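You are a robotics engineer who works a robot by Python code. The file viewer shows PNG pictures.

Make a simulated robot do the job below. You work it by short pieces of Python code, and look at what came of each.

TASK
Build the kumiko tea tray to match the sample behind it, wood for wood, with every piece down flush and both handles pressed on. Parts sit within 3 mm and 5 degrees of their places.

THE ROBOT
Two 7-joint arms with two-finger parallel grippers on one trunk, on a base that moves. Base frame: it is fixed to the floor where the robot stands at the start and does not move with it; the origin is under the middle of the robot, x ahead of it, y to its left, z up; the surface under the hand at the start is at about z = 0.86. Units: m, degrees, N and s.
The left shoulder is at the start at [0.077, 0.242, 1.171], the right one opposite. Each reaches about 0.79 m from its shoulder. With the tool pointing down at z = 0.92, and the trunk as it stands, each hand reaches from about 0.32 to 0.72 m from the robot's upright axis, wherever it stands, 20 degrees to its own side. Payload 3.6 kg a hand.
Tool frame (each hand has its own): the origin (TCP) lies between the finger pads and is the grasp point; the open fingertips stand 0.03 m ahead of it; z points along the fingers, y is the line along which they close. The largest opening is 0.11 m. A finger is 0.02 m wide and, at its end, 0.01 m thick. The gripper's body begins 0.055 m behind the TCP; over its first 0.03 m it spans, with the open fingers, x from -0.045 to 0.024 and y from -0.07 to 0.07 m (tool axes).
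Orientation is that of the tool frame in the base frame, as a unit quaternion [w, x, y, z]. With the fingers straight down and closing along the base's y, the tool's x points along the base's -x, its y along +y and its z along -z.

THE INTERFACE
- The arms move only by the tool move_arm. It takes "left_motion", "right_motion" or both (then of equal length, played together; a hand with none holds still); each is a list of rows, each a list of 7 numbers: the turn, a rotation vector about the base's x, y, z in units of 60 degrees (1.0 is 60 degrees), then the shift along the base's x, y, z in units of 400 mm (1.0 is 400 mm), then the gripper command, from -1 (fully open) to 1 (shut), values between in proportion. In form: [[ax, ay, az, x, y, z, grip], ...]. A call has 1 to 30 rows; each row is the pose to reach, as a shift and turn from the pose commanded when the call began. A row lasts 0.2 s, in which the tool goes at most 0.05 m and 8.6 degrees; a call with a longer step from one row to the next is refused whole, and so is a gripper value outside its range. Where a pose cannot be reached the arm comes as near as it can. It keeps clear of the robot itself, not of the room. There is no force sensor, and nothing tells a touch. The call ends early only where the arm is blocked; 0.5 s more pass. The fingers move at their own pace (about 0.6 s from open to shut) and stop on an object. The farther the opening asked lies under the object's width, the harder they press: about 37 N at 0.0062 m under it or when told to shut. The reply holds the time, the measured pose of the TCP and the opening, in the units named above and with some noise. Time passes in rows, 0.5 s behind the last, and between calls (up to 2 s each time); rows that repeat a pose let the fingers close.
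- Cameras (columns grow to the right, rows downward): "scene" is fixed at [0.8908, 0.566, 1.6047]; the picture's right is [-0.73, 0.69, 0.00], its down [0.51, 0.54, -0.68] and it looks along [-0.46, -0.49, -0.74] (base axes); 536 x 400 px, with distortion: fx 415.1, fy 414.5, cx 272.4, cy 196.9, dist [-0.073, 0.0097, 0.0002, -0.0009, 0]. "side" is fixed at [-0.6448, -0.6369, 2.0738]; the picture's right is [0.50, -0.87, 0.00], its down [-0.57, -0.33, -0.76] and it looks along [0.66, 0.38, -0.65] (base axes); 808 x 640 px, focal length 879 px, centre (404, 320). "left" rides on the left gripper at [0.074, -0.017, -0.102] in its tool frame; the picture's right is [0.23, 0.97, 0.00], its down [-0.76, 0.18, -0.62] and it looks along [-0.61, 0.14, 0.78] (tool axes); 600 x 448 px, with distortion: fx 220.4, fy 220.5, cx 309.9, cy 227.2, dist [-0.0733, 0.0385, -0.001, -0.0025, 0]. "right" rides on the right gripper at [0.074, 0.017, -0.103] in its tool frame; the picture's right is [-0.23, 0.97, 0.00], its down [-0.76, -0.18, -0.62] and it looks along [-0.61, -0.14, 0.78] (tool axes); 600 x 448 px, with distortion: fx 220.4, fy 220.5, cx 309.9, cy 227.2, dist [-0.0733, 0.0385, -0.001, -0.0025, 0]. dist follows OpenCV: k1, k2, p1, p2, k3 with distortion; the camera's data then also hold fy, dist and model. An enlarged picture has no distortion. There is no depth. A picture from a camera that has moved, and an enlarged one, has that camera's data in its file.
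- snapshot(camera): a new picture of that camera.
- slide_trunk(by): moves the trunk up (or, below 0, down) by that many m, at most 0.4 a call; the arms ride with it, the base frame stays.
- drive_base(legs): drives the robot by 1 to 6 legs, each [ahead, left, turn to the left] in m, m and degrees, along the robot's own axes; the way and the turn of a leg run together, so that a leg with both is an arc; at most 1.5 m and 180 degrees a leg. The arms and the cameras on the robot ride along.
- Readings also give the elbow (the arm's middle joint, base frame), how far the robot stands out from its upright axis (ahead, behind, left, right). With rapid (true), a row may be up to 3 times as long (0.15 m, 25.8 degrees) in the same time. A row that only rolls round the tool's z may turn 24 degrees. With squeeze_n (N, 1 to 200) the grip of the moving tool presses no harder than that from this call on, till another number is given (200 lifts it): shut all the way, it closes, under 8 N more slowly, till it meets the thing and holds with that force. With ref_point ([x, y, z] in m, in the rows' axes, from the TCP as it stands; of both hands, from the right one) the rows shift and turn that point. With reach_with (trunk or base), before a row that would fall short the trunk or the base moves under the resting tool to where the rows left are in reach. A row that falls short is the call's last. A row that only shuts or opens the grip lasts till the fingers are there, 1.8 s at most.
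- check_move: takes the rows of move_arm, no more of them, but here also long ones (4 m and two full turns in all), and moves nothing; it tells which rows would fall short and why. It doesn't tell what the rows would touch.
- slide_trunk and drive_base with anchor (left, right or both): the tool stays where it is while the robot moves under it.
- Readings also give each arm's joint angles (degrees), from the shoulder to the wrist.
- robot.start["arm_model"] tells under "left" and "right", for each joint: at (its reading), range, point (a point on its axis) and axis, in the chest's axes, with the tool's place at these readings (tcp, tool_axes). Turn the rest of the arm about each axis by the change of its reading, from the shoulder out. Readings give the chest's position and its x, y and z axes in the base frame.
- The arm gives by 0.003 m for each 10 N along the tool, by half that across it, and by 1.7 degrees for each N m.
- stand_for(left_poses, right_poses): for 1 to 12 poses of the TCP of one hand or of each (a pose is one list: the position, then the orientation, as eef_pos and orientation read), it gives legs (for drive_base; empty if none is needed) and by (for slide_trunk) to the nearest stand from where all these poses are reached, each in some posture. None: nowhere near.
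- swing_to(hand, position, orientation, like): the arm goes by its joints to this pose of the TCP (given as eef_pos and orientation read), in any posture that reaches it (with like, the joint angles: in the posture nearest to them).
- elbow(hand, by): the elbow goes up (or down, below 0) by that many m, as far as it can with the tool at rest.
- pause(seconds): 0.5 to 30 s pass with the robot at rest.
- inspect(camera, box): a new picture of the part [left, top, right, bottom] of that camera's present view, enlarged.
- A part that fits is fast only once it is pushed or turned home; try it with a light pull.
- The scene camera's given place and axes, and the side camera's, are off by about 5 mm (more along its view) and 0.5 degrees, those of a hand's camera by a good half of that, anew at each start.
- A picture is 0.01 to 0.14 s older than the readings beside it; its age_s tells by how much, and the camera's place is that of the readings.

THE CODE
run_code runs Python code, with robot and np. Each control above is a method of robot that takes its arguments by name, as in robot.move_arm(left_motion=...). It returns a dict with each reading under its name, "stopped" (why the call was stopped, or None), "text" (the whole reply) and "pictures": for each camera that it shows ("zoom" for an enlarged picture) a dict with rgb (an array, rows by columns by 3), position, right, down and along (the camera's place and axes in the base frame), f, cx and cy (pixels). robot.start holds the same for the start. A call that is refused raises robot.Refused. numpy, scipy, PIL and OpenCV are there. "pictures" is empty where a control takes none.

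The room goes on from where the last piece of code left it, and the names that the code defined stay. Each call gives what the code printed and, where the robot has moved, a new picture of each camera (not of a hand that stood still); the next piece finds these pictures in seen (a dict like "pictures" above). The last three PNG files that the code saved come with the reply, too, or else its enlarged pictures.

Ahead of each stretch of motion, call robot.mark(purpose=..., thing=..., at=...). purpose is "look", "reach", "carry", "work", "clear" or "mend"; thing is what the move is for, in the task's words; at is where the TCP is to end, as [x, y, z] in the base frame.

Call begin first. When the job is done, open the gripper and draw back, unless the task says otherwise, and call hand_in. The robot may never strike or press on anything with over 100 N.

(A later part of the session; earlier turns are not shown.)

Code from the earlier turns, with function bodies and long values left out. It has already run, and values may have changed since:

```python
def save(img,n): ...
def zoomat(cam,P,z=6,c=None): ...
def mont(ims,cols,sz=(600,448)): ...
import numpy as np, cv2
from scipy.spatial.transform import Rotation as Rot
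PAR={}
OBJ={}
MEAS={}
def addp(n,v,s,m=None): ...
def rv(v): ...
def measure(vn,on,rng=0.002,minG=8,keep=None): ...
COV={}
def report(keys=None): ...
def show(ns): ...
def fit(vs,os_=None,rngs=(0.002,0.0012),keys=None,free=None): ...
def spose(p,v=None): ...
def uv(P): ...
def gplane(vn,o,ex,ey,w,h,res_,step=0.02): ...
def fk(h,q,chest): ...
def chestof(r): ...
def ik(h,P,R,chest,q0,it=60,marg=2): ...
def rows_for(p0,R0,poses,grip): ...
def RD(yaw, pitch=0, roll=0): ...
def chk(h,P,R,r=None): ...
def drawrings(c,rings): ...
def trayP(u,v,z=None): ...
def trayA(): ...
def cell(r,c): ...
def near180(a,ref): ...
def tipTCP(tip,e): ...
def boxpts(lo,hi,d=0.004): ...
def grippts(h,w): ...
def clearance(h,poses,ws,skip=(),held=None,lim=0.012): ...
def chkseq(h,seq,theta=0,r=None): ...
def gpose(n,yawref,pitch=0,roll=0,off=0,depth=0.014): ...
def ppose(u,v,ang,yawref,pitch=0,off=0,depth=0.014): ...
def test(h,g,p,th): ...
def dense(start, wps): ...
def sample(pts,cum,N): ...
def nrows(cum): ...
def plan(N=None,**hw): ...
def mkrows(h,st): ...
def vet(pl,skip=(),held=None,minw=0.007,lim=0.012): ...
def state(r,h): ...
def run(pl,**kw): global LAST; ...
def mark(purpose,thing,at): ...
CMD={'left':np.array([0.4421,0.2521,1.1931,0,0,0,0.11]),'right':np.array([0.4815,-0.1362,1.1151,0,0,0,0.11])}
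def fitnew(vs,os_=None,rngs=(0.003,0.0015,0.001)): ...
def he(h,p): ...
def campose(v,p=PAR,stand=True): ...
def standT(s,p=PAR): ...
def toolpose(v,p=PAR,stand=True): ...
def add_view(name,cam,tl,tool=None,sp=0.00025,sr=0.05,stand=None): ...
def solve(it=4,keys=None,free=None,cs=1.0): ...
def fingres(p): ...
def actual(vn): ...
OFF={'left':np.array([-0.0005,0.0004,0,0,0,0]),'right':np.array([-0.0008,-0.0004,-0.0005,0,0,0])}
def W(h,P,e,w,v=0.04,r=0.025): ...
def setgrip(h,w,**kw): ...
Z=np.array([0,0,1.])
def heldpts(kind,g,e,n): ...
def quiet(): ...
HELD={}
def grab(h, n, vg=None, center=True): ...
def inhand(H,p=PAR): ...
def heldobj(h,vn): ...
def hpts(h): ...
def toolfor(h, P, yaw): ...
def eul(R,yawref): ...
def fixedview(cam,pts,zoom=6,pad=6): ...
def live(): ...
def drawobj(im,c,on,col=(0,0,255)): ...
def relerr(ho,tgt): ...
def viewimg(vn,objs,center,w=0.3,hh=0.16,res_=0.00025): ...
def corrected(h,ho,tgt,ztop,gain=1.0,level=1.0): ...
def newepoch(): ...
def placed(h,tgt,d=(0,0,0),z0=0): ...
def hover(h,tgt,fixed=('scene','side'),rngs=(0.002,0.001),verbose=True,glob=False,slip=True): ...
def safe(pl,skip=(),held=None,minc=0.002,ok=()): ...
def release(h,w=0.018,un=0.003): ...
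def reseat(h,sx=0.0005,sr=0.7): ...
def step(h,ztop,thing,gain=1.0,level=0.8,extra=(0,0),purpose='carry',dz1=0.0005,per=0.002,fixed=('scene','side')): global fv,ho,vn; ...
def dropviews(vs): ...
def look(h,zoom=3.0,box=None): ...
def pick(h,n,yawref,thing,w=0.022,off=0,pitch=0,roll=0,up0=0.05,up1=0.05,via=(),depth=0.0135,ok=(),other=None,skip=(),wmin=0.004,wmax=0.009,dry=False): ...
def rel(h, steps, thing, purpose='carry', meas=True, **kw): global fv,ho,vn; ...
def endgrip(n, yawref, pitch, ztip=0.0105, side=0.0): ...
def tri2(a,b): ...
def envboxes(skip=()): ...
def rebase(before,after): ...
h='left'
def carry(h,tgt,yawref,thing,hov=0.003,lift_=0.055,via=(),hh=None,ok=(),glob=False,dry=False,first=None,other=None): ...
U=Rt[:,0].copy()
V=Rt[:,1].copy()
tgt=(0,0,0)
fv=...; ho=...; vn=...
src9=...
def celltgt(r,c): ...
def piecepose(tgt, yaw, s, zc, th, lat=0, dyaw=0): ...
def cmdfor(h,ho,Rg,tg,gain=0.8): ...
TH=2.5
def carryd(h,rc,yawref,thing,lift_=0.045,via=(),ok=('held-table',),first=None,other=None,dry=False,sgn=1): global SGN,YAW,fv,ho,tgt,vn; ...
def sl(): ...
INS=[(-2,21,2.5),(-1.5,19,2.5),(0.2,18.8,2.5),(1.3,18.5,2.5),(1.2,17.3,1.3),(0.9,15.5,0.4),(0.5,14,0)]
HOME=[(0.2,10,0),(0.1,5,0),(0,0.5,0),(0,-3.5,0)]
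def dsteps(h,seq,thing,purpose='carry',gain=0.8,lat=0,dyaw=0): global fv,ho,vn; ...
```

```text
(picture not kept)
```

```python
src10=r'''
def letgo(h,thing):
    n='p'+HELD[h]['n']; d,_=relerr0(ho,tgt); placed(h,tgt,d); mark('clear',thing,CMD[h][:3]+Z*0.05); release(h); return n
def relerr0(ho,tgt):
    R,t=OBJ[ho]['pose'](PAR); Rt,tt=OBJ['tray']['pose'](PAR); return Rt.T@(t-tt)-[tgt[0],tgt[1],0],None
def insert(h,thing):
    s,lat,yw,ends=dsteps(h,INS,thing)
    if max(ends)>16.3 or abs(ends[0]-ends[1])>1.5: print('NOT IN'); return False
    s,lat,yw,ends=dsteps(h,HOME,thing,'work',gain=1.0)
    print('FLUSH' if max(ends)<0.4 else 'NOT FLUSH'); return max(ends)<0.4
'''
open('diag2.py','w').write(src10); exec(src10)
OFF['left']=np.array([-0.0012,-0.0009,0.0,0.2,0,0])
last=letgo(h,'pale diagonal')
pick(h,'P4',-115,'pale diagonal',w=0.022,skip=[last],up0=0.045,up1=0.04)
carryd(h,(1,0),-152,'pale diagonal'); insert(h,'pale diagonal'); quiet()
```

```text
left: err mm [-0.2 -0.2 -1.4] deg [0.13 0.27 0.22] w 18.0 q [  88   59  -98  140  104 -101   62]
left 12 rows: finger-floor 5.2@0; finger-table 5.5@24
left: err mm [-1.2  0.  -0.2] deg [0.13 0.22 0.44] w 21.7 q [  85   19  -83   72  111 -108  -16]
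left: err mm [-1.4  0.5  0.2] deg [0.13 0.22 0.5 ] w 5.9 q [  85   19  -83   73  111 -108  -16]
grasp actual-cmd [-0.55  0.59  0.06] [0.21 0.2  0.46]
in hand [-1.7  0.1 16.6]
left 10 rows: held-table -0.1@0; held-rimv1 2.3@20; held-pL2 2.5@20; finger-table 5.5@0; held-pL1 6.3@20; held-pCA 6.3@20; held-pP3 6.5@20
left: err mm [-1.1 -0.3 -0.8] deg [0.23 0.16 0.51] w 5.9 q [  80   54  -79  124  117 -112  -34]
vL140:327,0.15 vC141:244,0.10 vI142:137,0.17 | held 14,0.06 14,0.09 5,0.37
inhand [-1.66  0.   16.35 -0.    0.22  0.01] actual-cmd [-0.83 -0.46 -0.4 ] [0.15 0.13 0.62]
piece - target: u,v,z(top above rim) mm [-0.8  -0.44 23.11] yaw,pitch,roll [ 0.4  -2.33 -0.19]
s -1.29 lat -0.29 yaw 0.43 tilt 2.33 | top at cam end 21.26, other end 24.96
left: err mm [-1.9 -0.9 -0.5] deg [ 0.2  -0.44  0.47] w 5.9 q [  79   54  -80  126  113 -112  -33]
vL144:301,0.16 vC145:236,0.11 vI146:138,0.16 | held 14,0.11 14,0.09 4,0.23
inhand [-1.6   0.03 16.28 -0.    0.27  0.  ] actual-cmd [-1.69 -0.32  0.06] [ 0.1  -0.27  0.43]
piece - target: u,v,z(top above rim) mm [-0.36  0.47 14.51] yaw,pitch,roll [-0.25  0.38  0.21]
s 0.14 lat -0.54 yaw -0.20 tilt -0.38 | top at cam end 14.81, other end 14.21
left: err mm [-2.5 -1.7  2.8] deg [ 0.11 -0.53  0.16] w 5.9 q [  77   53  -80  124  110 -110  -35]
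vL148:254,0.17 vC149:220,0.11 vI150:141,0.17 | held 15,0.10 14,0.09 3,0.03
inhand [-1.75  0.   16.21 -0.    0.35  0.02] actual-cmd [-1.63 -0.69  3.39] [ 0.16 -0.37  0.26]
piece - target: u,v,z(top above rim) mm [ 0.05 -0.46 -0.1 ] yaw,pitch,roll [-0.19  0.2  -0.01]
s -0.26 lat 0.36 yaw -0.15 tilt -0.20 | top at cam end 0.05, other end -0.26
FLUSH
at 100 s; pictures: scene, left, side, q.png
```

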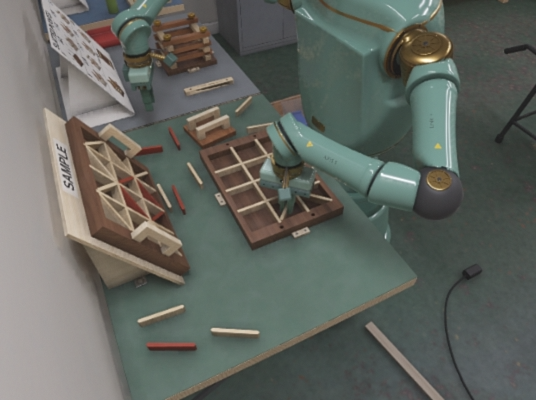

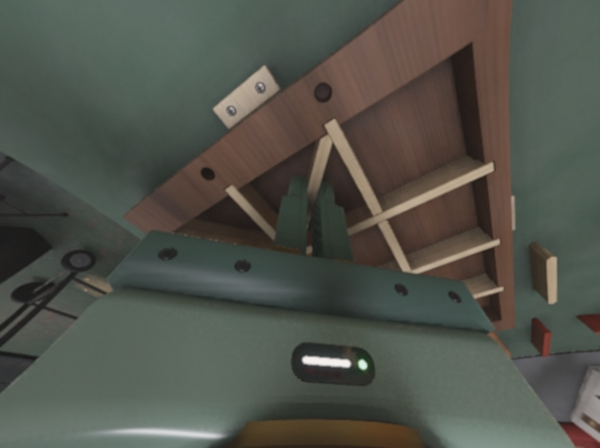

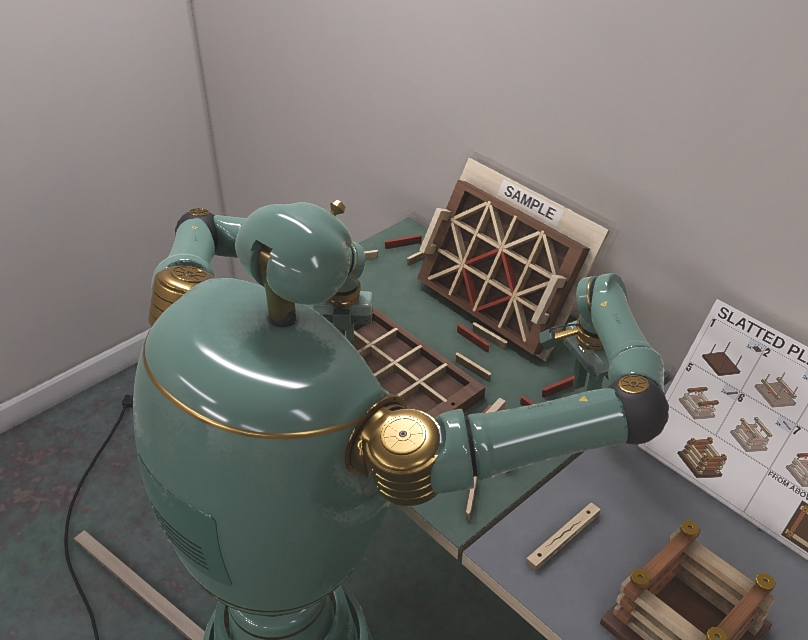

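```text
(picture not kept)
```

```python
OFF['left']=np.array([-0.0009,0.0003,0.0,0.4,0,0])
last=letgo(h,'pale diagonal')
pick(h,'R2',-107,'red diagonal',w=0.016,skip=[last],up0=0.045,up1=0.035)
OFF['left']=np.array([-0.0014,-0.0005,-0.0002,0.4,0,0]); c=CMD[h].copy()
carryd(h,(2,1),-152,'red diagonal',first=[(c[:3]+Z*0.045-U*0.012,c[3:6],0,0.025,0.025)]); insert(h,'red diagonal'); quiet()
```

```text
left: err mm [-2.1 -1.9 -0.7] deg [ 0.31 -0.37  0.16] w 17.7 q [  77   53  -80  124  111 -111  -34]
left 11 rows: finger-table 5.5@22; finger-P5 5.5@20; finger-floor 5.6@0
left: err mm [-0.6 -0.   0.9] deg [0.35 0.11 0.32] w 16.7 q [  87    4  -83   53  110 -106  -14]
left: err mm [ 0.6 -0.  -0.6] deg [0.19 0.13 0.32] w 5.8 q [  87    4  -83   52  110 -106  -14]
grasp actual-cmd [ 0.18 -0.31  0.41] [0.28 0.25 0.44]
in hand [ 0.2 -1.1 16.9]
left 13 rows: held-table -0.6@0; held-pL1 2.4@26; held-pCA 2.5@26; held-pP3 5.1@26; finger-table 5.3@0; held-rimu-1 6.1@26; held-pCB 6.3@26
left: err mm [-2.5 -3.3 -1. ] deg [0.15 0.02 0.56] w 5.8 q [  82   44  -85  139  116 -113   -9]
vL153:398,0.12 vC154:270,0.12 vI155:103,0.15 | held 15,0.37 14,0.10
inhand [ 0.13 -0.02 16.99 -0.    0.08 -0.02] actual-cmd [-2.01 -1.56  0.11] [0.13 0.04 0.63]
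piece - target: u,v,z(top above rim) mm [-1.45 -2.34 23.53] yaw,pitch,roll [ 0.23 -2.4  -0.13]
s -3.10 lat 0.61 yaw 0.22 tilt 2.40 | top at cam end 21.63, other end 25.43
left: err mm [-0.8 -1.6  0.7] deg [ 0.03 -0.07  0.19] w 5.8 q [  82   44  -87  139  113 -115   -8]
vL157:383,0.14 vC158:277,0.12 vI159:99,0.13 | held 15,0.34 14,0.09
inhand [ 0.05 -0.03 17.02 -0.    0.21 -0.03] actual-cmd [-1.82 -0.89 -0.09] [ 0.11 -0.11  0.32]
piece - target: u,v,z(top above rim) mm [ 0.28  0.71 13.77] yaw,pitch,roll [-0.3   0.26  0.06]
s 0.75 lat -0.30 yaw -0.33 tilt -0.26 | top at cam end 13.98, other end 13.56
left: err mm [-0.5 -1.5  3. ] deg [ 0.58 -0.33  0.56] w 5.8 q [  80   44  -88  138  110 -114   -9]
vL161:341,0.13 vC162:289,0.11 vI163:83,0.13 | held 15,0.16 14,0.21
inhand [-0.23 -0.09 16.83 -0.    0.61 -0.01] actual-cmd [-1.44 -0.83  3.16] [ 0.59 -0.24  0.52]
piece - target: u,v,z(top above rim) mm [ 0.12  0.07 -0.07] yaw,pitch,roll [ 0.23  0.74 -0.36]
s 0.26 lat -0.02 yaw 0.21 tilt -0.74 | top at cam end 0.52, other end -0.66
NOT FLUSH
at 110 s; pictures: scene, left, side, q.png
```

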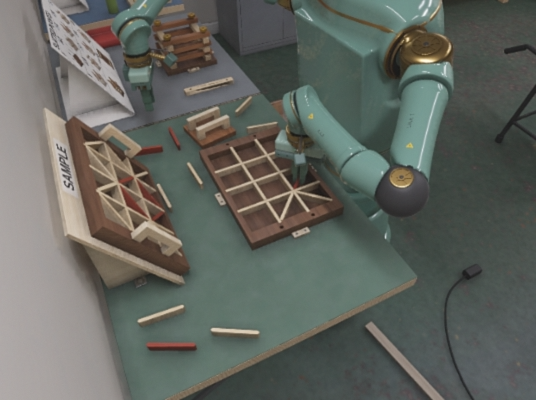

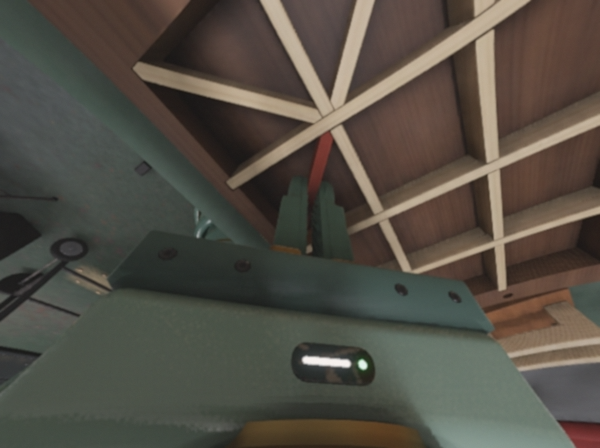

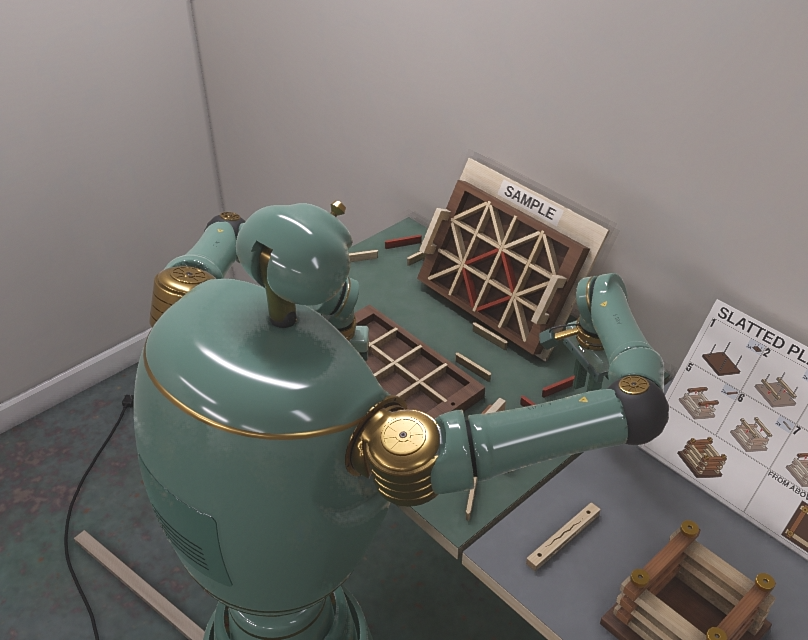

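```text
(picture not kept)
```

```python
def survey(hs=(),fixed=('scene','side'),names=None,loose=()):
    newepoch(); objs=[o for o in live() if o=='tray' or OBJ[o].get('placed')]
    for o in loose: addp(o+'.z',PAR[o+'.z'],0.001); addp(o+'.b',PAR[o+'.b'],np.radians(1))
    pts=[trayP(a,b) for a in(-.12,.12) for b in(-.17,.17)]
    vs=[look(x) for x in hs]+[fixedview(c,pts) for c in fixed]; ks=[(v,o) for v in vs for o in objs]
    for i,rg in enumerate((0.003,0.0015,0.001) if hs else (0.0015,0.001)):
        for v in vs:
            for o in objs: measure(v,o,rg)
        solve(3,keys=ks,free=lambda n:n.split('.')[0] in vs or ((i>0 or not hs) and n.split('.')[0] in objs))
    for o in (names or objs[1:]):
        if o=='tray': continue
        L={'diag':0.0455,'long':0.145,'cross':0.109,'handle':0.05}[OBJ[o]['kind']]; t=OBJ[o]['tgt']
        print('%s du %.2f dv %.2f yaw %.2f z %.2f(%.2f) ends +-%.2f(%.2f) n=%d'%(o,(PAR[o+'.u']-t[0])*1e3,(PAR[o+'.v']-t[1])*1e3,np.degrees(PAR[o+'.c'])-t[2],PAR[o+'.z']*1e3,COV.get(o+'.z',0)*1e3,PAR[o+'.b']*L*1e3,COV.get(o+'.b',0)*L*1e3,sum(len(MEAS[k]['idx']) for k in MEAS if k[1]==o)))
    return vs
last=letgo(h,'red diagonal'); vs=survey([h],names=['pP3','pP4',last],loose=[last])
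save(mont([zoomat('left',trayP(-0.042,0.066),6)['rgb'],zoomat('scene',trayP(-0.06,0.05),8)['rgb']],2,(500,375)),'a.png')
```

```text
left: err mm [-1.   0.1 -0.9] deg [0.25 0.06 0.56] w 17.9 q [  79   44  -88  138  110 -114   -9]
pP3 du 0.20 dv 0.26 yaw -0.04 z -0.08(0.13) ends +--0.04(0.07) n=64
pP4 du 0.22 dv 0.03 yaw -0.23 z -0.22(0.18) ends +--0.08(0.08) n=46
pR2 du 0.06 dv 0.13 yaw 0.16 z -0.03(0.32) ends +--0.41(0.24) n=50
at 110 s; pictures: scene, left, side, a.png
```

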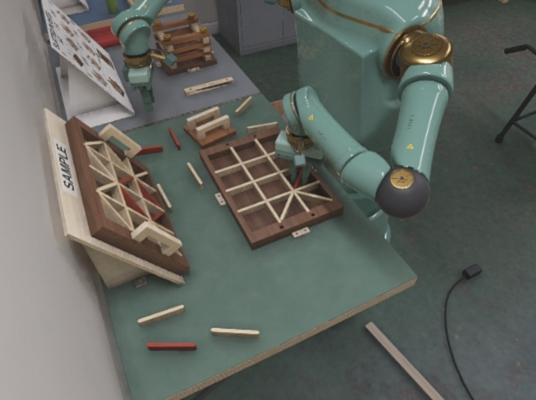

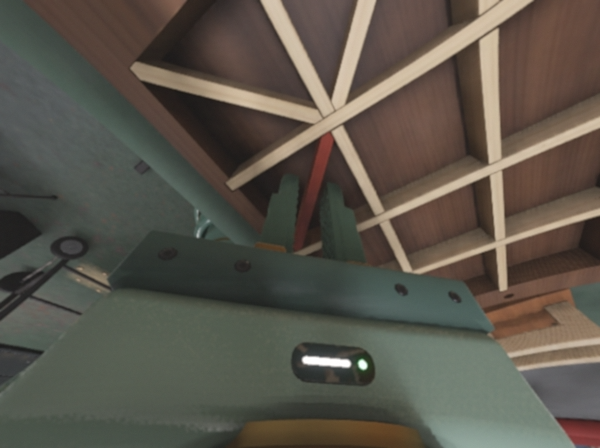

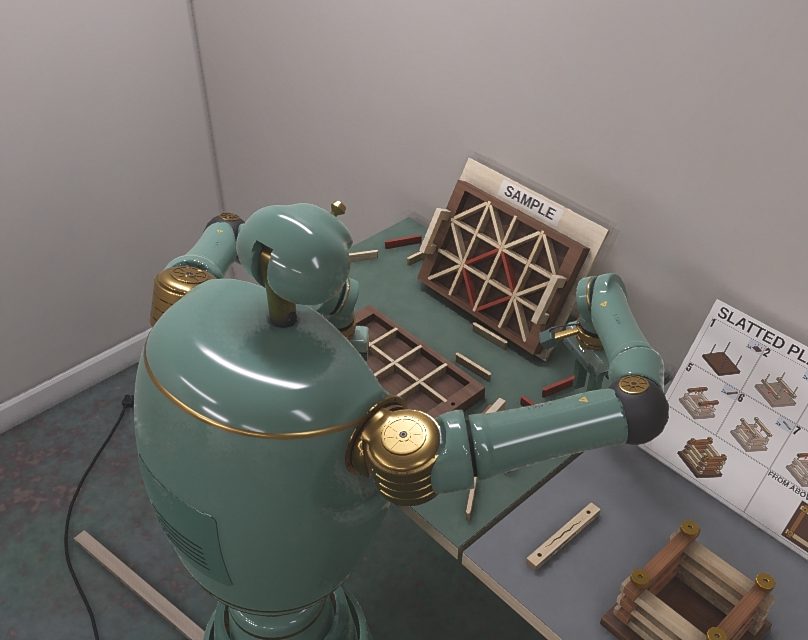

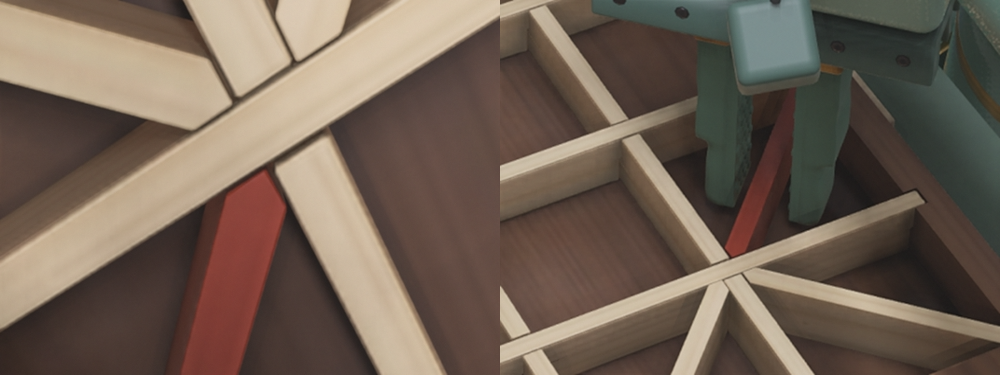

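```python
OFF['left']=np.array([-0.0002,0.0,0.0003,0.4,0,0])
pick(h,'P6',-104,'pale diagonal',w=0.022,skip=[last],up0=0.045,up1=0.04)
OFF['left']=np.array([-0.0012,-0.0005,0.0,0.1,0,0])
carryd(h,(0,0),-62,'pale diagonal'); insert(h,'pale diagonal'); quiet()
```

```text
left 12 rows: finger-table 5.5@24; finger-floor 6.8@0
left: err mm [-1.9 -1.1  0.9] deg [0.29 0.37 0.4 ] w 21.8 q [  87    4  -87   70  112 -106    7]
left: err mm [-2.3 -1.5  0.7] deg [0.29 0.37 0.4 ] w 5.8 q [  87    4  -87   70  112 -106    7]
grasp actual-cmd [-1.25 -1.41 -0.5 ] [0.24 0.43 0.36]
in hand [ 1.6  0.8 15.7]
left 11 rows: held-table 0.5@0; held-rimv1 2.3@22; held-pL2 2.5@22; held-pP4 4.7@22; finger-table 5.2@0; held-rimu1 6.1@22; held-pCA 6.4@22
left: err mm [-1.3 -2.3 -1.6] deg [ 0.16 -0.    0.41] w 5.8 q [  92   47  -91  110  114 -100   44]
vL169:384,0.16 vC170:228,0.19 vI171:200,0.15 | held 14,0.08 20,0.14 23,0.23
inhand [ 1.24  0.02 15.47  0.   -0.01 -0.01] actual-cmd [-1.1  -1.74 -0.57] [0.08 0.06 0.37]
piece - target: u,v,z(top above rim) mm [ 1.8  -2.36 22.97] yaw,pitch,roll [ 0.26 -2.42 -0.01]
s -3.37 lat -0.40 yaw 0.27 tilt 2.42 | top at cam end 21.05, other end 24.89
left: err mm [-1.1 -1.  -0.8] deg [0.29 0.17 0.36] w 5.8 q [  92   46  -93  109  115 -102   44]
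vL173:363,0.16 vC174:223,0.16 vI175:209,0.17 | held 14,0.06 22,0.13 24,0.13
inhand [ 1.19  0.   15.47  0.   -0.04 -0.01] actual-cmd [-1.32 -1.45  0.1 ] [0.23 0.2  0.38]
piece - target: u,v,z(top above rim) mm [-0.38  0.13 14.67] yaw,pitch,roll [-0.05  0.17 -0.07]
s 0.39 lat -0.19 yaw -0.00 tilt -0.17 | top at cam end 14.81, other end 14.53
left: err mm [-2.2 -1.5  3.8] deg [0.39 0.06 0.42] w 5.8 q [  89   46  -91  108  112 -102   44]
vL177:306,0.14 vC178:207,0.18 vI179:226,0.17 | held 14,0.10 21,0.08 25,0.14
inhand [ 0.95  0.04 15.4   0.   -0.2  -0.02] actual-cmd [-1.57 -1.14  3.52] [0.4  0.11 0.4 ]
piece - target: u,v,z(top above rim) mm [-0.13  0.02 -0.  ] yaw,pitch,roll [-0.02 -0.05  0.16]
s 0.10 lat -0.05 yaw 0.02 tilt 0.05 | top at cam end -0.04, other end 0.03
FLUSH
at 119 s; pictures: scene, left, side, q.png
```

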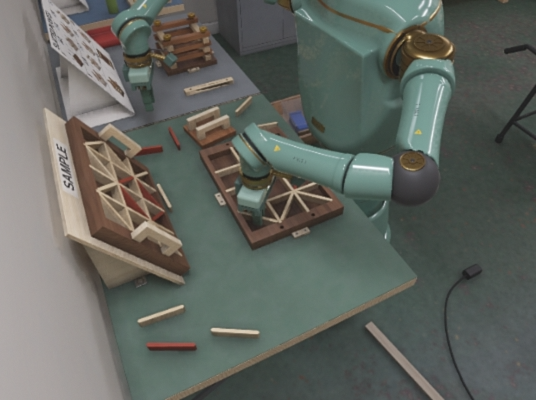

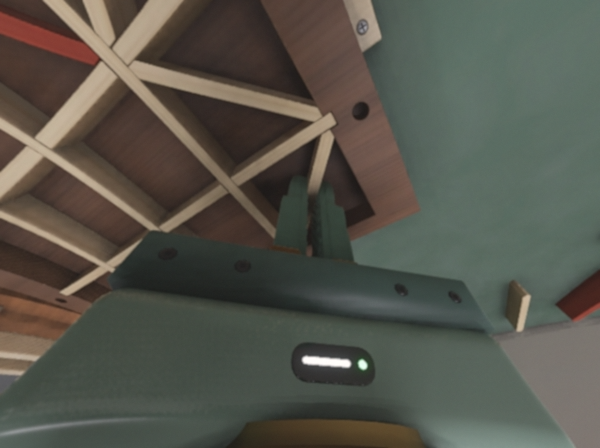

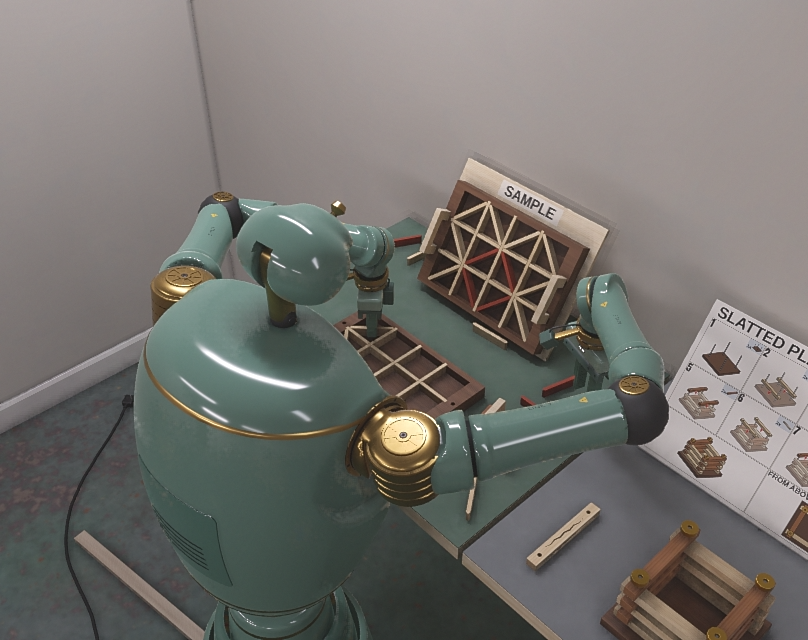

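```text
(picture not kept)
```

```python
for pitch,zt,side in[(25,0.0105,0.002),(30,0.01,0.0),(30,0.01,0.002),(38,0.0095,0.0),(38,0.0095,-0.001),(45,0.009,-0.001)]:
    g,e=endgrip('P5',-14,pitch,zt,side); Rg=RD(*e); R,t=OBJ['P5']['pose'](PAR)
    print(pitch,side,clearance(h,[(g,Rg),(g,Rg),(g-Rg[:,2]*0.01,Rg),(g-Rg[:,2]*0.04,Rg)],[0.106,0.091,0.106,0.106],skip=['P5']),np.round(Rg.T@(t-g)*1000,1))
```

```text
25 0.002 finger-smp 3.9@2; finger-table 4.3@0 [-6.3  0.  21.3]
30 0.0 finger-smp 2.7@2; finger-table 4.0@0 [-5.   0.  21.3]
30 0.002 finger-table 4.0@0; finger-smp 4.5@0 [-6.7  0.  22.3]
38 0.0 finger-table 3.3@0; finger-smp 3.8@0; cam-pCC 10.9@0 [-5.8 -0.  22.5]
38 -0.001 finger-smp 2.9@0; finger-table 3.3@0; cam-pCC 10.9@0 [-5.1  0.  21.9]
45 -0.001 cam-pCC -3.2@0; finger-table 2.9@0; finger-smp 3.5@0; cam-rimu1 4.2@0 [-5.7  0.  22.9]
at 119 s; pictures: none, as the robot has not moved
```

```python
last=letgo(h,'pale diagonal'); OFF['left']=np.array([-0.0004,-0.0008,0.0,0.1,0,0])
g,e=endgrip('P5',-14,32,0.01,0.0012); ap=-RD(*e)[:,2]; c=CMD[h]
pl=safe(plan(left=[(c[:3]+Z*0.05,c[3:6],0.018,0.025,0.025),W(h,g+ap*0.045+Z*0.015-U*0.01,e,0.106,0.04,0.015),W(h,g+ap*0.015-U*0.003,e,0.106,0.015,0.008),W(h,g,e,0.106,0.008)]),skip=['P5',last])
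mark('reach','pale diagonal under the sample',g); run(pl)
vg=look(h); newepoch(); fitnew([vg],rngs=(0.004,0.002,0.001)); print('actual-cmd',*actual(vg)); tp,tR=toolpose(vg); R,t=OBJ['P5']['pose'](PAR)
print('ends in tool',[np.round(tR.T@(t+s*R[:,0]*0.0457-Z*z-tp)*1000,1) for s in(1,-1) for z in(0,0.01)]); print(clearance(h,[(tp,tR)]*2,[0.106,0.091],skip=['P5'])); quiet()
```

```text
left: err mm [-1.3 -1.7 -0.5] deg [0.51 0.25 0.42] w 17.8 q [  89   46  -91  108  112 -102   44]
left 16 rows: finger-table 3.7@32; finger-smp 4.2@32; finger-floor 4.8@0
left: err mm [-0.4 -1.4 -0.5] deg [-0.14  0.33  0.1 ] w 105.9 q [ 87  13 -94  81  73 -85 100]
actual-cmd [-0.11 -0.14 -0.72] [-0.04  0.3   0.24]
ends in tool [array([-6.8, 45. , 21.4]), array([-1.6, 45. , 29.9]), array([ -6.6, -46.4,  21.5]), array([ -1.3, -46.4,  30. ])]
finger-table 2.8@0; finger-smp 4.4@0
at 124 s; pictures: scene, left, side, q.png
```

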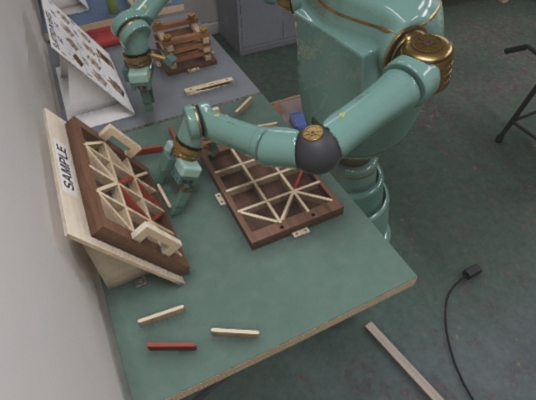

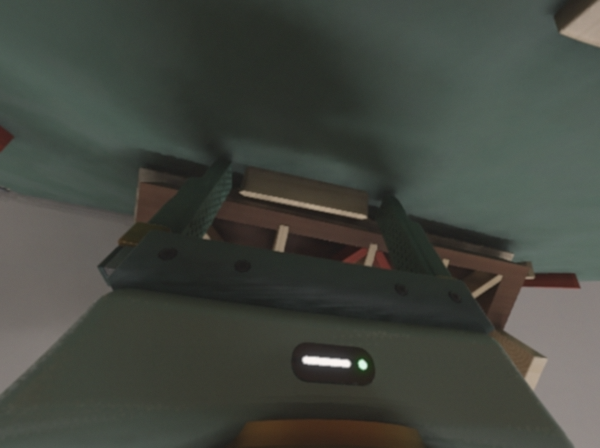

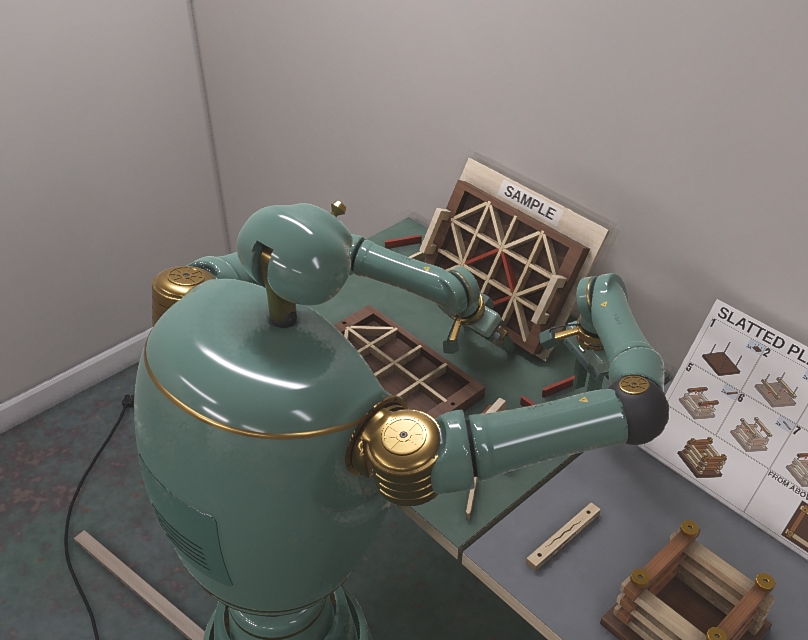

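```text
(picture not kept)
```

```python
r=setgrip(h,0,squeeze_n=12); assert 0.086<r['left_width']<0.094
R,t=OBJ['P5']['pose'](PAR); c=CMD[h].copy(); d=-U*0.05; new=t+d
pl=plan(left=[(c[:3]-U*0.012+Z*0.005,c[3:6],0,0.012,0.008),(c[:3]+d+Z*0.006,c[3:6],0,0.02,0.005),(c[:3]+d-Z*0.0007,c[3:6],0,0.005)])
print(clearance(h,[(s[:3],RD(*s[3:6])) for s in pl[h]],[0.0915]*len(pl[h]),skip=['P5'])); assert 'every row' in robot.check_move(left_motion=mkrows(h,pl[h]))['text']
mark('carry','pale diagonal under the sample',c[:3]+d); r=run(pl); assert r['left_width']>0.086
mark('clear','pale diagonal under the sample',c[:3]+d); setgrip(h,0.106,squeeze_n=200)
for k in [k for k in MEAS if k[1]=='P5']: MEAS.pop(k)
addp('P5.x',new[0],.003); addp('P5.y',new[1],.003); addp('P5.c',PAR['P5.c'],.05)
vg=look(h); newepoch(); fv=[fixedview(cm,[new+V*0.06,new-V*0.06]) for cm in('scene','side')]
fit([vg]+fv,['P5','smp'],rngs=(0.003,0.002,0.001),keys=[(v,o) for v in [vg]+fv for o in('P5','smp')],free=lambda n:n.split('.')[0] in('P5',vg))
report([k for k in MEAS if k[1]=='P5']); show(['P5.x','P5.y','P5.c']); print(new); quiet()
```

```text
left: err mm [-1.1  0.5 -0.3] deg [-0.16  0.11  0.11] w 90.3 q [ 87  13 -94  81  72 -85 100]
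finger-table 3.0@4; finger-smp 7.3@0
left: err mm [-0.  -2.1  0.3] deg [-0.32  0.02  0.19] w 90.3 q [ 87  17 -95  95  72 -92 111]
left: err mm [-0.3 -2.1 -1.9] deg [-0.15  0.22  0.11] w 106.4 q [ 86  17 -95  95  72 -92 111]
('vL181', 'P5') 32 med|r| 0.16 in 1.00
('vC182', 'P5') 32 med|r| 0.06 in 1.00
P5.x=568.42(0.10)  P5.y=-94.32(0.22)  P5.c=76.41(0.16)
[ 0.56792801 -0.09325035  0.87884651]
at 127 s; pictures: scene, left, side, q.png
```

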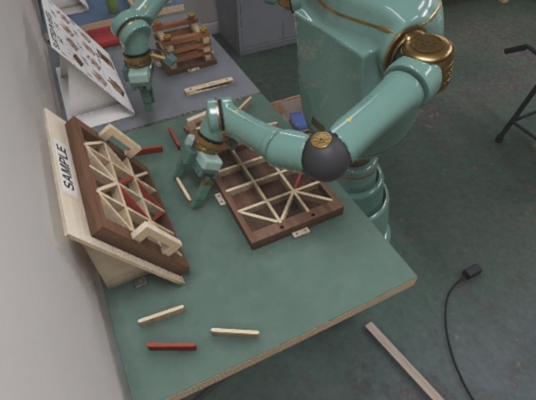

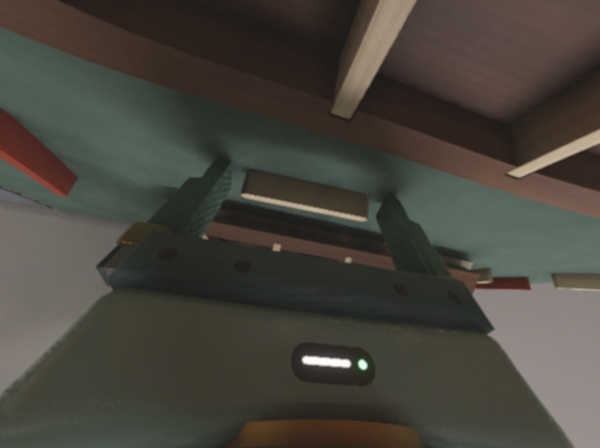

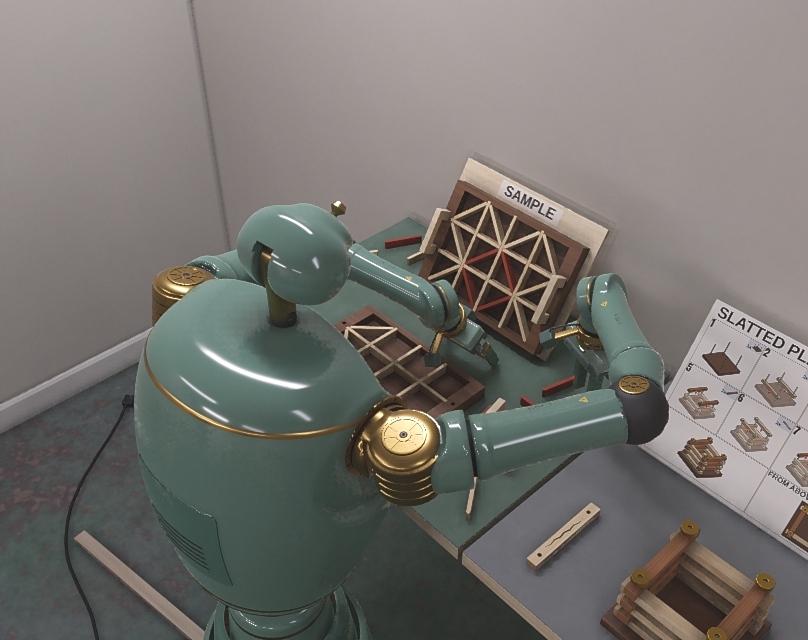

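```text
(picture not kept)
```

```python
OFF['left']=np.array([-0.0006,-0.0008,0.0,0.4,0,0])
pl=pick(h,'P5',-104,'pale diagonal',w=0.024,up0=0.045,up1=0.04,dry=True); safe(pl)
pick(h,'P5',-104,'pale diagonal',w=0.024,up0=0.045,up1=0.04)
OFF['left']=np.array([-0.0012,-0.0008,0.0,0.4,0,0])
carryd(h,(0,1),-152,'pale diagonal'); insert(h,'pale diagonal'); quiet()
```

```text
left 17 rows: finger-table 3.0@0
left 17 rows: finger-table 3.0@0; finger-P5 6.4@0
left 17 rows: finger-table 3.0@0
left: err mm [-0.8 -1.1 -0.5] deg [0.04 0.32 0.43] w 24.1 q [  87    5  -85   59  111 -105   -4]
left: err mm [-0.7 -1.1 -0. ] deg [0.18 0.14 0.43] w 5.6 q [  87    5  -85   59  111 -106   -4]
grasp actual-cmd [-1.04 -0.68 -0.04] [0.28 0.11 0.43]
in hand [-0.1  0.5 16.5]
left 11 rows: held-table 0.0@0; held-rimu1 2.3@22; held-pCA 2.4@22; held-pP6 5.2@22; finger-table 5.5@0; held-pCB 6.2@22; held-pL2 6.2@22
left: err mm [ 0.3 -0.7  0.5] deg [ 0.04 -0.01  0.53] w 5.6 q [  83   35  -80  106  118 -115  -32]
vL186:412,0.12 vC187:269,0.11 vI188:283,0.13 | held 15,0.13 14,0.11 16,0.24
inhand [ 0.1   0.03 15.77 -0.    0.1   0.01] actual-cmd [-1.29 -0.86 -0.75] [-0.02 -0.03  0.55]
piece - target: u,v,z(top above rim) mm [-0.95 -1.11 23.23] yaw,pitch,roll [ 0.14 -2.38  0.03]
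s -1.87 lat 0.12 yaw 0.16 tilt 2.38 | top at cam end 21.33, other end 25.12
left: err mm [-2.  -1.4 -0.2] deg [ 0.15 -0.21  0.11] w 5.6 q [  82   35  -80  107  114 -115  -32]
vL190:374,0.16 vC191:271,0.15 vI192:281,0.17 | held 14,0.15 14,0.17 15,0.39
inhand [ 0.05  0.02 15.72 -0.   -0.44 -0.  ] actual-cmd [-1.46 -0.7  -0.99] [ 0.17 -0.09  0.21]
piece - target: u,v,z(top above rim) mm [ 0.08  0.37 13.81] yaw,pitch,roll [-0.36 -0.39 -0.16]
s 0.25 lat -0.23 yaw -0.35 tilt 0.39 | top at cam end 13.49, other end 14.12
left: err mm [ 0.2 -1.5  2.9] deg [0.1  0.21 0.34] w 5.6 q [  80   35  -81  106  112 -114  -32]
vL194:339,0.13 vC195:261,0.12 vI196:287,0.14 | held 15,0.05 14,0.08 17,0.16
inhand [-0.03  0.   15.6  -0.   -0.11 -0.  ] actual-cmd [-0.9  -0.69  2.84] [0.2  0.25 0.34]
piece - target: u,v,z(top above rim) mm [0.24 0.16 0.45] yaw,pitch,roll [ 0.14  0.03 -0.19]
s 0.29 lat 0.02 yaw 0.13 tilt -0.03 | top at cam end 0.48, other end 0.42
NOT FLUSH
at 137 s; pictures: scene, left, side, q.png
```

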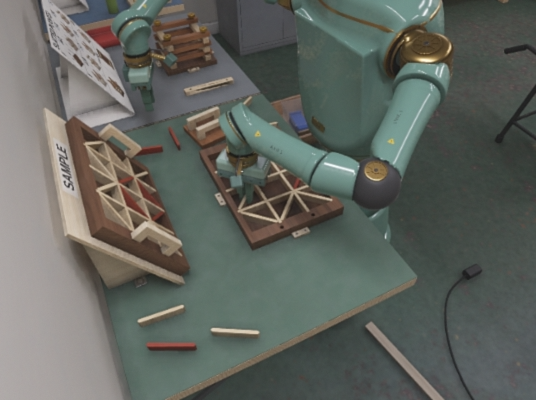

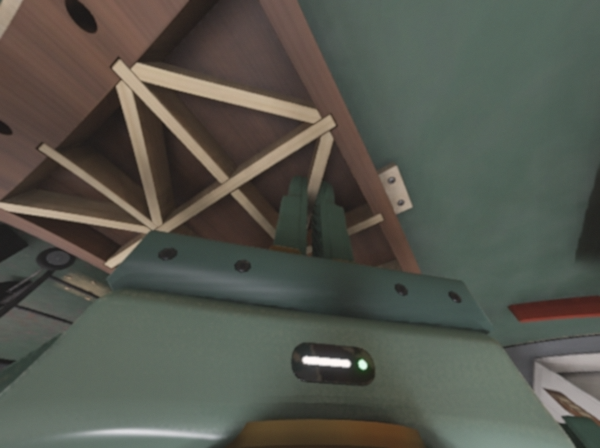

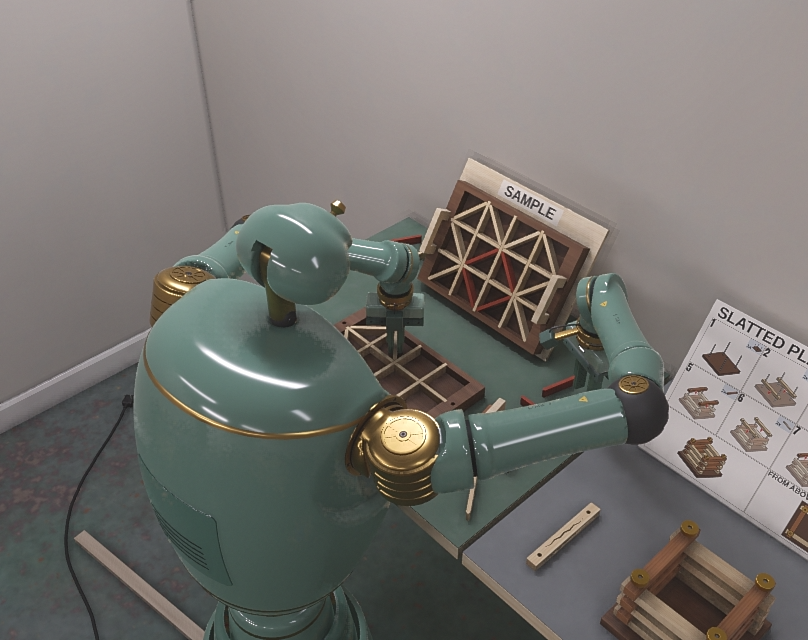

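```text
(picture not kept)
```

```python
z0=toolpose(vn)[0][2]
rel(h,[(0,0,-1.5),(0,0,-3)],'pale diagonal','work'); sl(); print('tool sank',(z0-toolpose(vn)[0][2])*1000)
save(mont([zoomat('left',trayP(0.102,0.066),6)['rgb'],zoomat('side',trayP(0.045,0.01),14)['rgb']],2,(500,375)),'a.png')
```

```text
left: err mm [ 0.2 -1.5  5.9] deg [0.1  0.21 0.34] w 5.6 q [  80   34  -81  106  112 -114  -32]
vL198:337,0.12 vC199:261,0.13 vI200:287,0.14 | held 14,0.04 14,0.15 17,0.16
inhand [-0.06 -0.03 15.32 -0.   -0.24 -0.  ] actual-cmd [-0.85 -0.68  5.19] [0.13 0.2  0.34]
piece - target: u,v,z(top above rim) mm [0.25 0.17 0.08] yaw,pitch,roll [ 0.15 -0.08 -0.11]
s 0.28 lat 0.03 yaw 0.13 tilt 0.08 | top at cam end 0.02, other end 0.14
tool sank 0.657611820290116
at 138 s; pictures: scene, side, a.png
```

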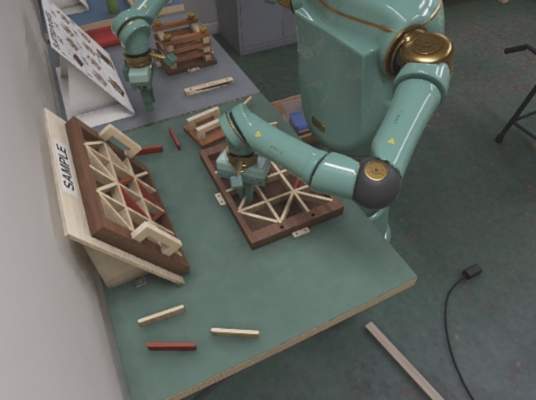

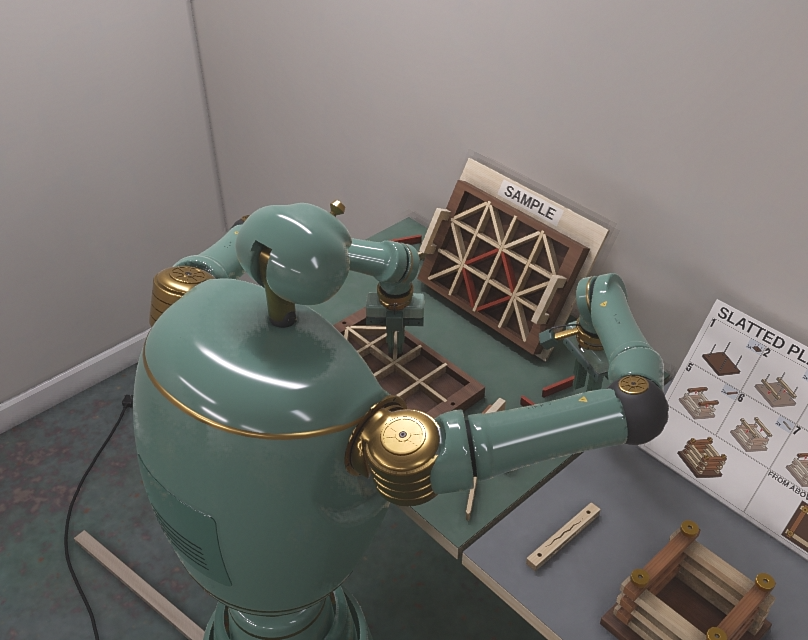

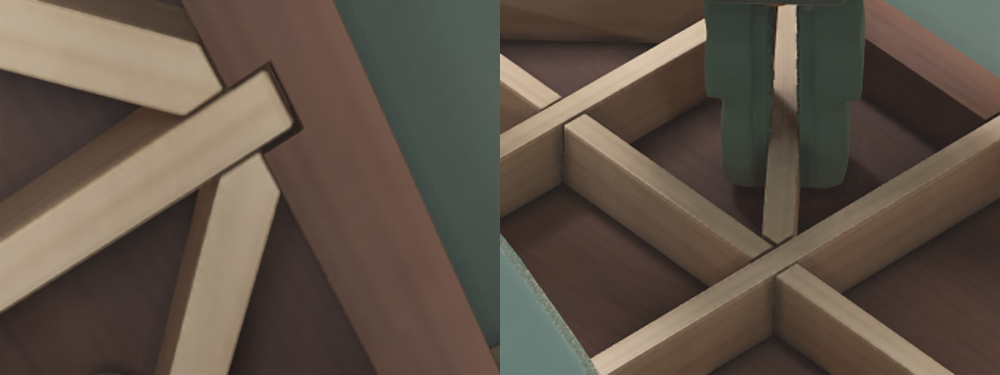

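```python
n_='p'+HELD[h]['n']; d,_=relerr0(ho,tgt); placed(h,tgt,d); mark('clear','pale diagonal',CMD[h][:3]+Z*0.05); release(h,un=0.006); last=n_
c=CMD['left']; wl=[(c[:3]+Z*0.06,c[3:6],0.018,0.025,0.03),(np.array([0.585,0.435,0.985]),(-31,0,0),0.026,0.045)]
h='right'; OFF['right']=np.array([-0.0004,-0.0002,0.0012,0,0,0])
pick(h,'R4',-32,'red diagonal',w=0.026,up0=0,up1=0.045,other={'left':wl},skip=[last])
carryd(h,(2,2),-62,'red diagonal',lift_=0.07); insert(h,'red diagonal'); quiet()
```

```text
left: err mm [-0.1 -0.6  0.5] deg [0.21 0.24 0.46] w 17.6 q [  80   35  -81  106  112 -114  -32]
right 19 rows: finger-table 5.5@38
left 19 rows: finger-floor 6.1@0
right: err mm [ 1.  -1.6  0.4] deg [-0.28 -0.16 -0.05] w 25.9 q [  98   22 -105   64 -111   90 -145]
left: err mm [0.2 0.6 0.4] deg [-0.05  0.25  0.26] w 26.2 q [  94   74  -83   77  125 -113   21]
right: err mm [ 1.  -2.2  1.8] deg [-0.33  0.09 -0.05] w 5.8 q [  98   22 -105   64 -111   90 -145]
grasp actual-cmd [ 0.38 -1.74  1.71] [-0.28  0.08 -0.1 ]
in hand [ 1.5  1.  17. ]
right 16 rows: held-table -0.5@0; held-rimu-1 2.3@32; held-pCB 2.4@32; held-pR2 5.3@32; finger-table 5.5@0; held-pL1 6.2@32; held-pCC 6.2@32
right: err mm [ 1.1 -1.8  1.7] deg [-0.04  0.12  0.22] w 5.8 q [  96   -3  -97  108 -129  105  -51]
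vR203:387,0.18 vC204:289,0.13 vI205:134,0.16 | held 14,0.46 22,0.13 5,0.64
inhand [ 1.46 -0.04 16.81 -0.    0.08 -0.01] actual-cmd [ 0.42 -1.12  1.37] [-0.11  0.1   0.18]
piece - target: u,v,z(top above rim) mm [ 2.05 -1.98 23.65] yaw,pitch,roll [ 0.16 -2.47 -0.14]
s -3.28 lat 0.02 yaw 0.18 tilt 2.47 | top at cam end 21.69, other end 25.62
right: err mm [ 0.7 -0.5  0.9] deg [ 0.18 -0.4  -0.21] w 5.8 q [  94   -2  -97  109 -130  102  -50]
vR207:353,0.20 vC208:301,0.13 vI209:114,0.20 | held 14,0.42 20,0.13
inhand [ 1.36 -0.04 16.79  0.   -0.02 -0.  ] actual-cmd [-0.21 -0.93  1.42] [ 0.01 -0.24 -0.13]
piece - target: u,v,z(top above rim) mm [-0.61  0.22 14.07] yaw,pitch,roll [-0.32 -0.15  0.35]
s 0.57 lat -0.22 yaw -0.32 tilt 0.15 | top at cam end 13.95, other end 14.19
right: err mm [-0.9 -1.1  4.7] deg [-0.04 -0.09 -0.01] w 5.8 q [  92   -2  -99  108 -131  101  -51]
vR211:306,0.19 vC212:346,0.13 vI213:93,0.15 | held 14,0.34 21,0.10
inhand [ 1.22 -0.   16.78  0.    0.02 -0.03] actual-cmd [-0.27 -1.13  4.82] [-0.1  -0.09  0.02]
piece - target: u,v,z(top above rim) mm [ 0.09 -0.24 -0.08] yaw,pitch,roll [ 0.09  0.01 -0.18]
s -0.23 lat -0.14 yaw 0.13 tilt -0.01 | top at cam end -0.07, other end -0.09
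FLUSH
at 150 s; pictures: scene, right, left, side, q.png
```

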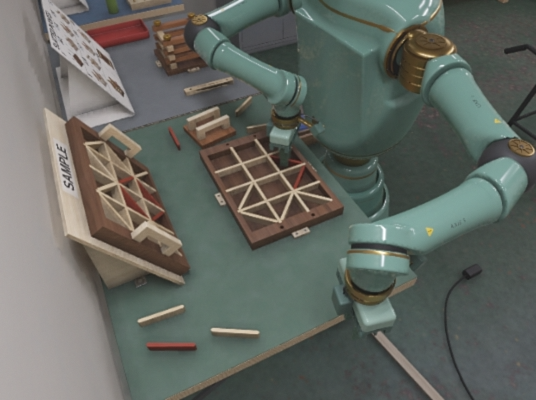

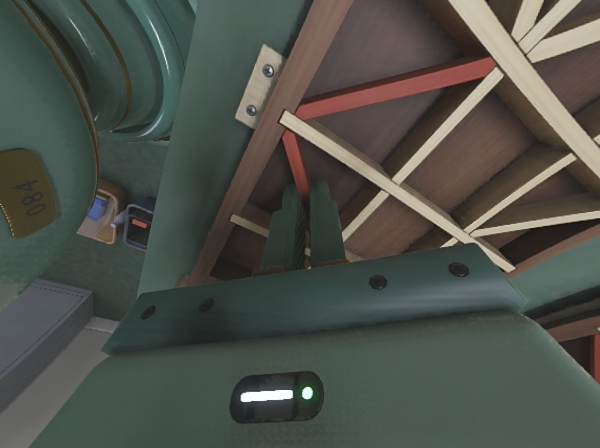

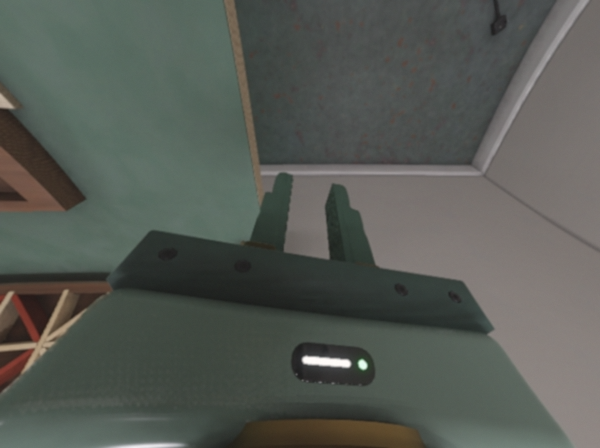

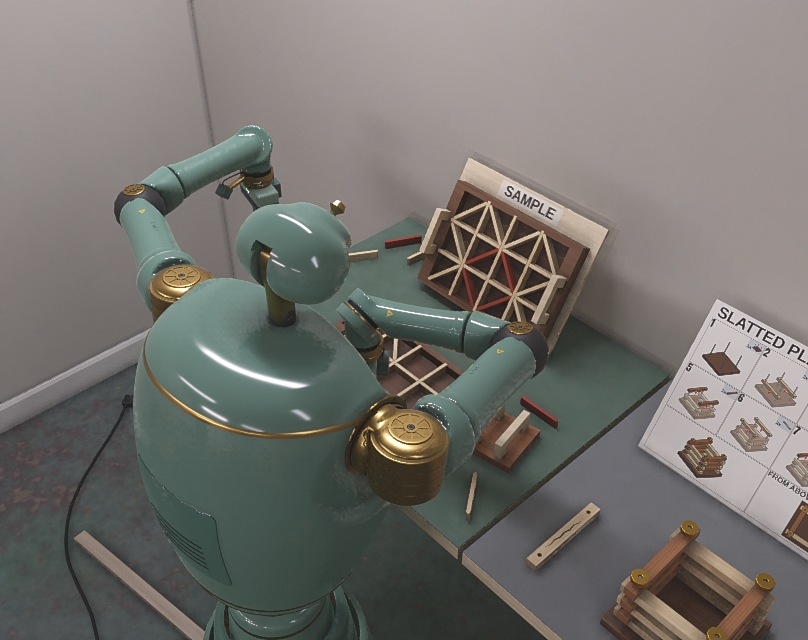

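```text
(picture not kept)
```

```python
OFF['right']=np.array([0.0001,-0.001,0.0014,0,0,0])
last=letgo(h,'red diagonal')
pick(h,'R3',-107,'red diagonal',w=0.022,skip=[last],up0=0.05,up1=0.065)
carryd(h,(1,1),-62,'red diagonal',lift_=0.07); insert(h,'red diagonal'); quiet()
```

```text
right: err mm [-0.5 -3.   1.8] deg [-0.14 -0.03 -0.01] w 17.9 q [  92   -2  -99  108 -130  101  -51]
right 15 rows: finger-table 5.5@30; finger-floor 6.2@0
right: err mm [-1.4 -1.4  0.5] deg [-0.16  0.02  0.18] w 21.9 q [  91   37  -94   94 -127   98  -57]
right: err mm [-1.  -1.6  1. ] deg [-0.16  0.02  0.18] w 5.8 q [  91   37  -94   94 -127   98  -57]
grasp actual-cmd [-0.42 -0.68  1.41] [-0.12  0.2   0.07]
in hand [-0.1  0.6 16.5]
right 15 rows: held-table -0.0@0; held-pL1 2.5@30; held-pCA 2.5@30; held-pR2 5.0@30; held-pP4 5.1@30; finger-table 5.5@0; held-pL2 6.3@30; held-pCB 6.4@30; held-pP5 6.7@30
right: err mm [-0.3 -0.3  0.8] deg [-0.19  0.08  0.18] w 5.8 q [  96  -14  -98   80 -124  102  -68]
vR216:541,0.18 vC217:408,0.12 vI218:221,0.15 | held 14,0.47 20,0.23 9,0.29
inhand [ 0.04 -0.02 15.85  0.   -0.02  0.06] actual-cmd [-0.   -0.23  1.18] [-0.26  0.15  0.16]
piece - target: u,v,z(top above rim) mm [ 0.65 -0.25 23.73] yaw,pitch,roll [ 0.21 -2.67 -0.26]
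s -1.11 lat 0.24 yaw 0.23 tilt 2.67 | top at cam end 21.61, other end 25.85
right: err mm [-1.  -0.8  1. ] deg [-0.11  0.18 -0.1 ] w 5.8 q [  94  -12  -97   80 -124  100  -67]
vR220:511,0.19 vC221:416,0.11 vI222:228,0.16 | held 14,0.47 17,0.17 7,0.26
inhand [ 0.01  0.   15.82  0.   -0.13  0.11] actual-cmd [-0.4  -1.04  1.21] [-0.19  0.2  -0.06]
piece - target: u,v,z(top above rim) mm [-0.52 -0.46 14.06] yaw,pitch,roll [-0.18 -0.03 -0.02]
s 0.04 lat -0.70 yaw -0.17 tilt 0.03 | top at cam end 14.03, other end 14.08
right: err mm [-0.3 -1.7  5.1] deg [-0.27 -0.02  0.04] w 5.8 q [  93  -13  -98   79 -125   98  -67]
vR224:480,0.19 vC225:421,0.10 vI226:225,0.16 | held 14,0.35 23,0.13 9,0.27
inhand [-0.12  0.04 15.84  0.   -0.06  0.11] actual-cmd [-0.38 -0.93  4.69] [-0.31  0.03 -0.02]
piece - target: u,v,z(top above rim) mm [ 0.14  0.1  -0.05] yaw,pitch,roll [ 0.03 -0.12  0.09]
s -0.05 lat 0.18 yaw 0.03 tilt 0.12 | top at cam end -0.14, other end 0.04
FLUSH
at 161 s; pictures: scene, right, side, q.png
```

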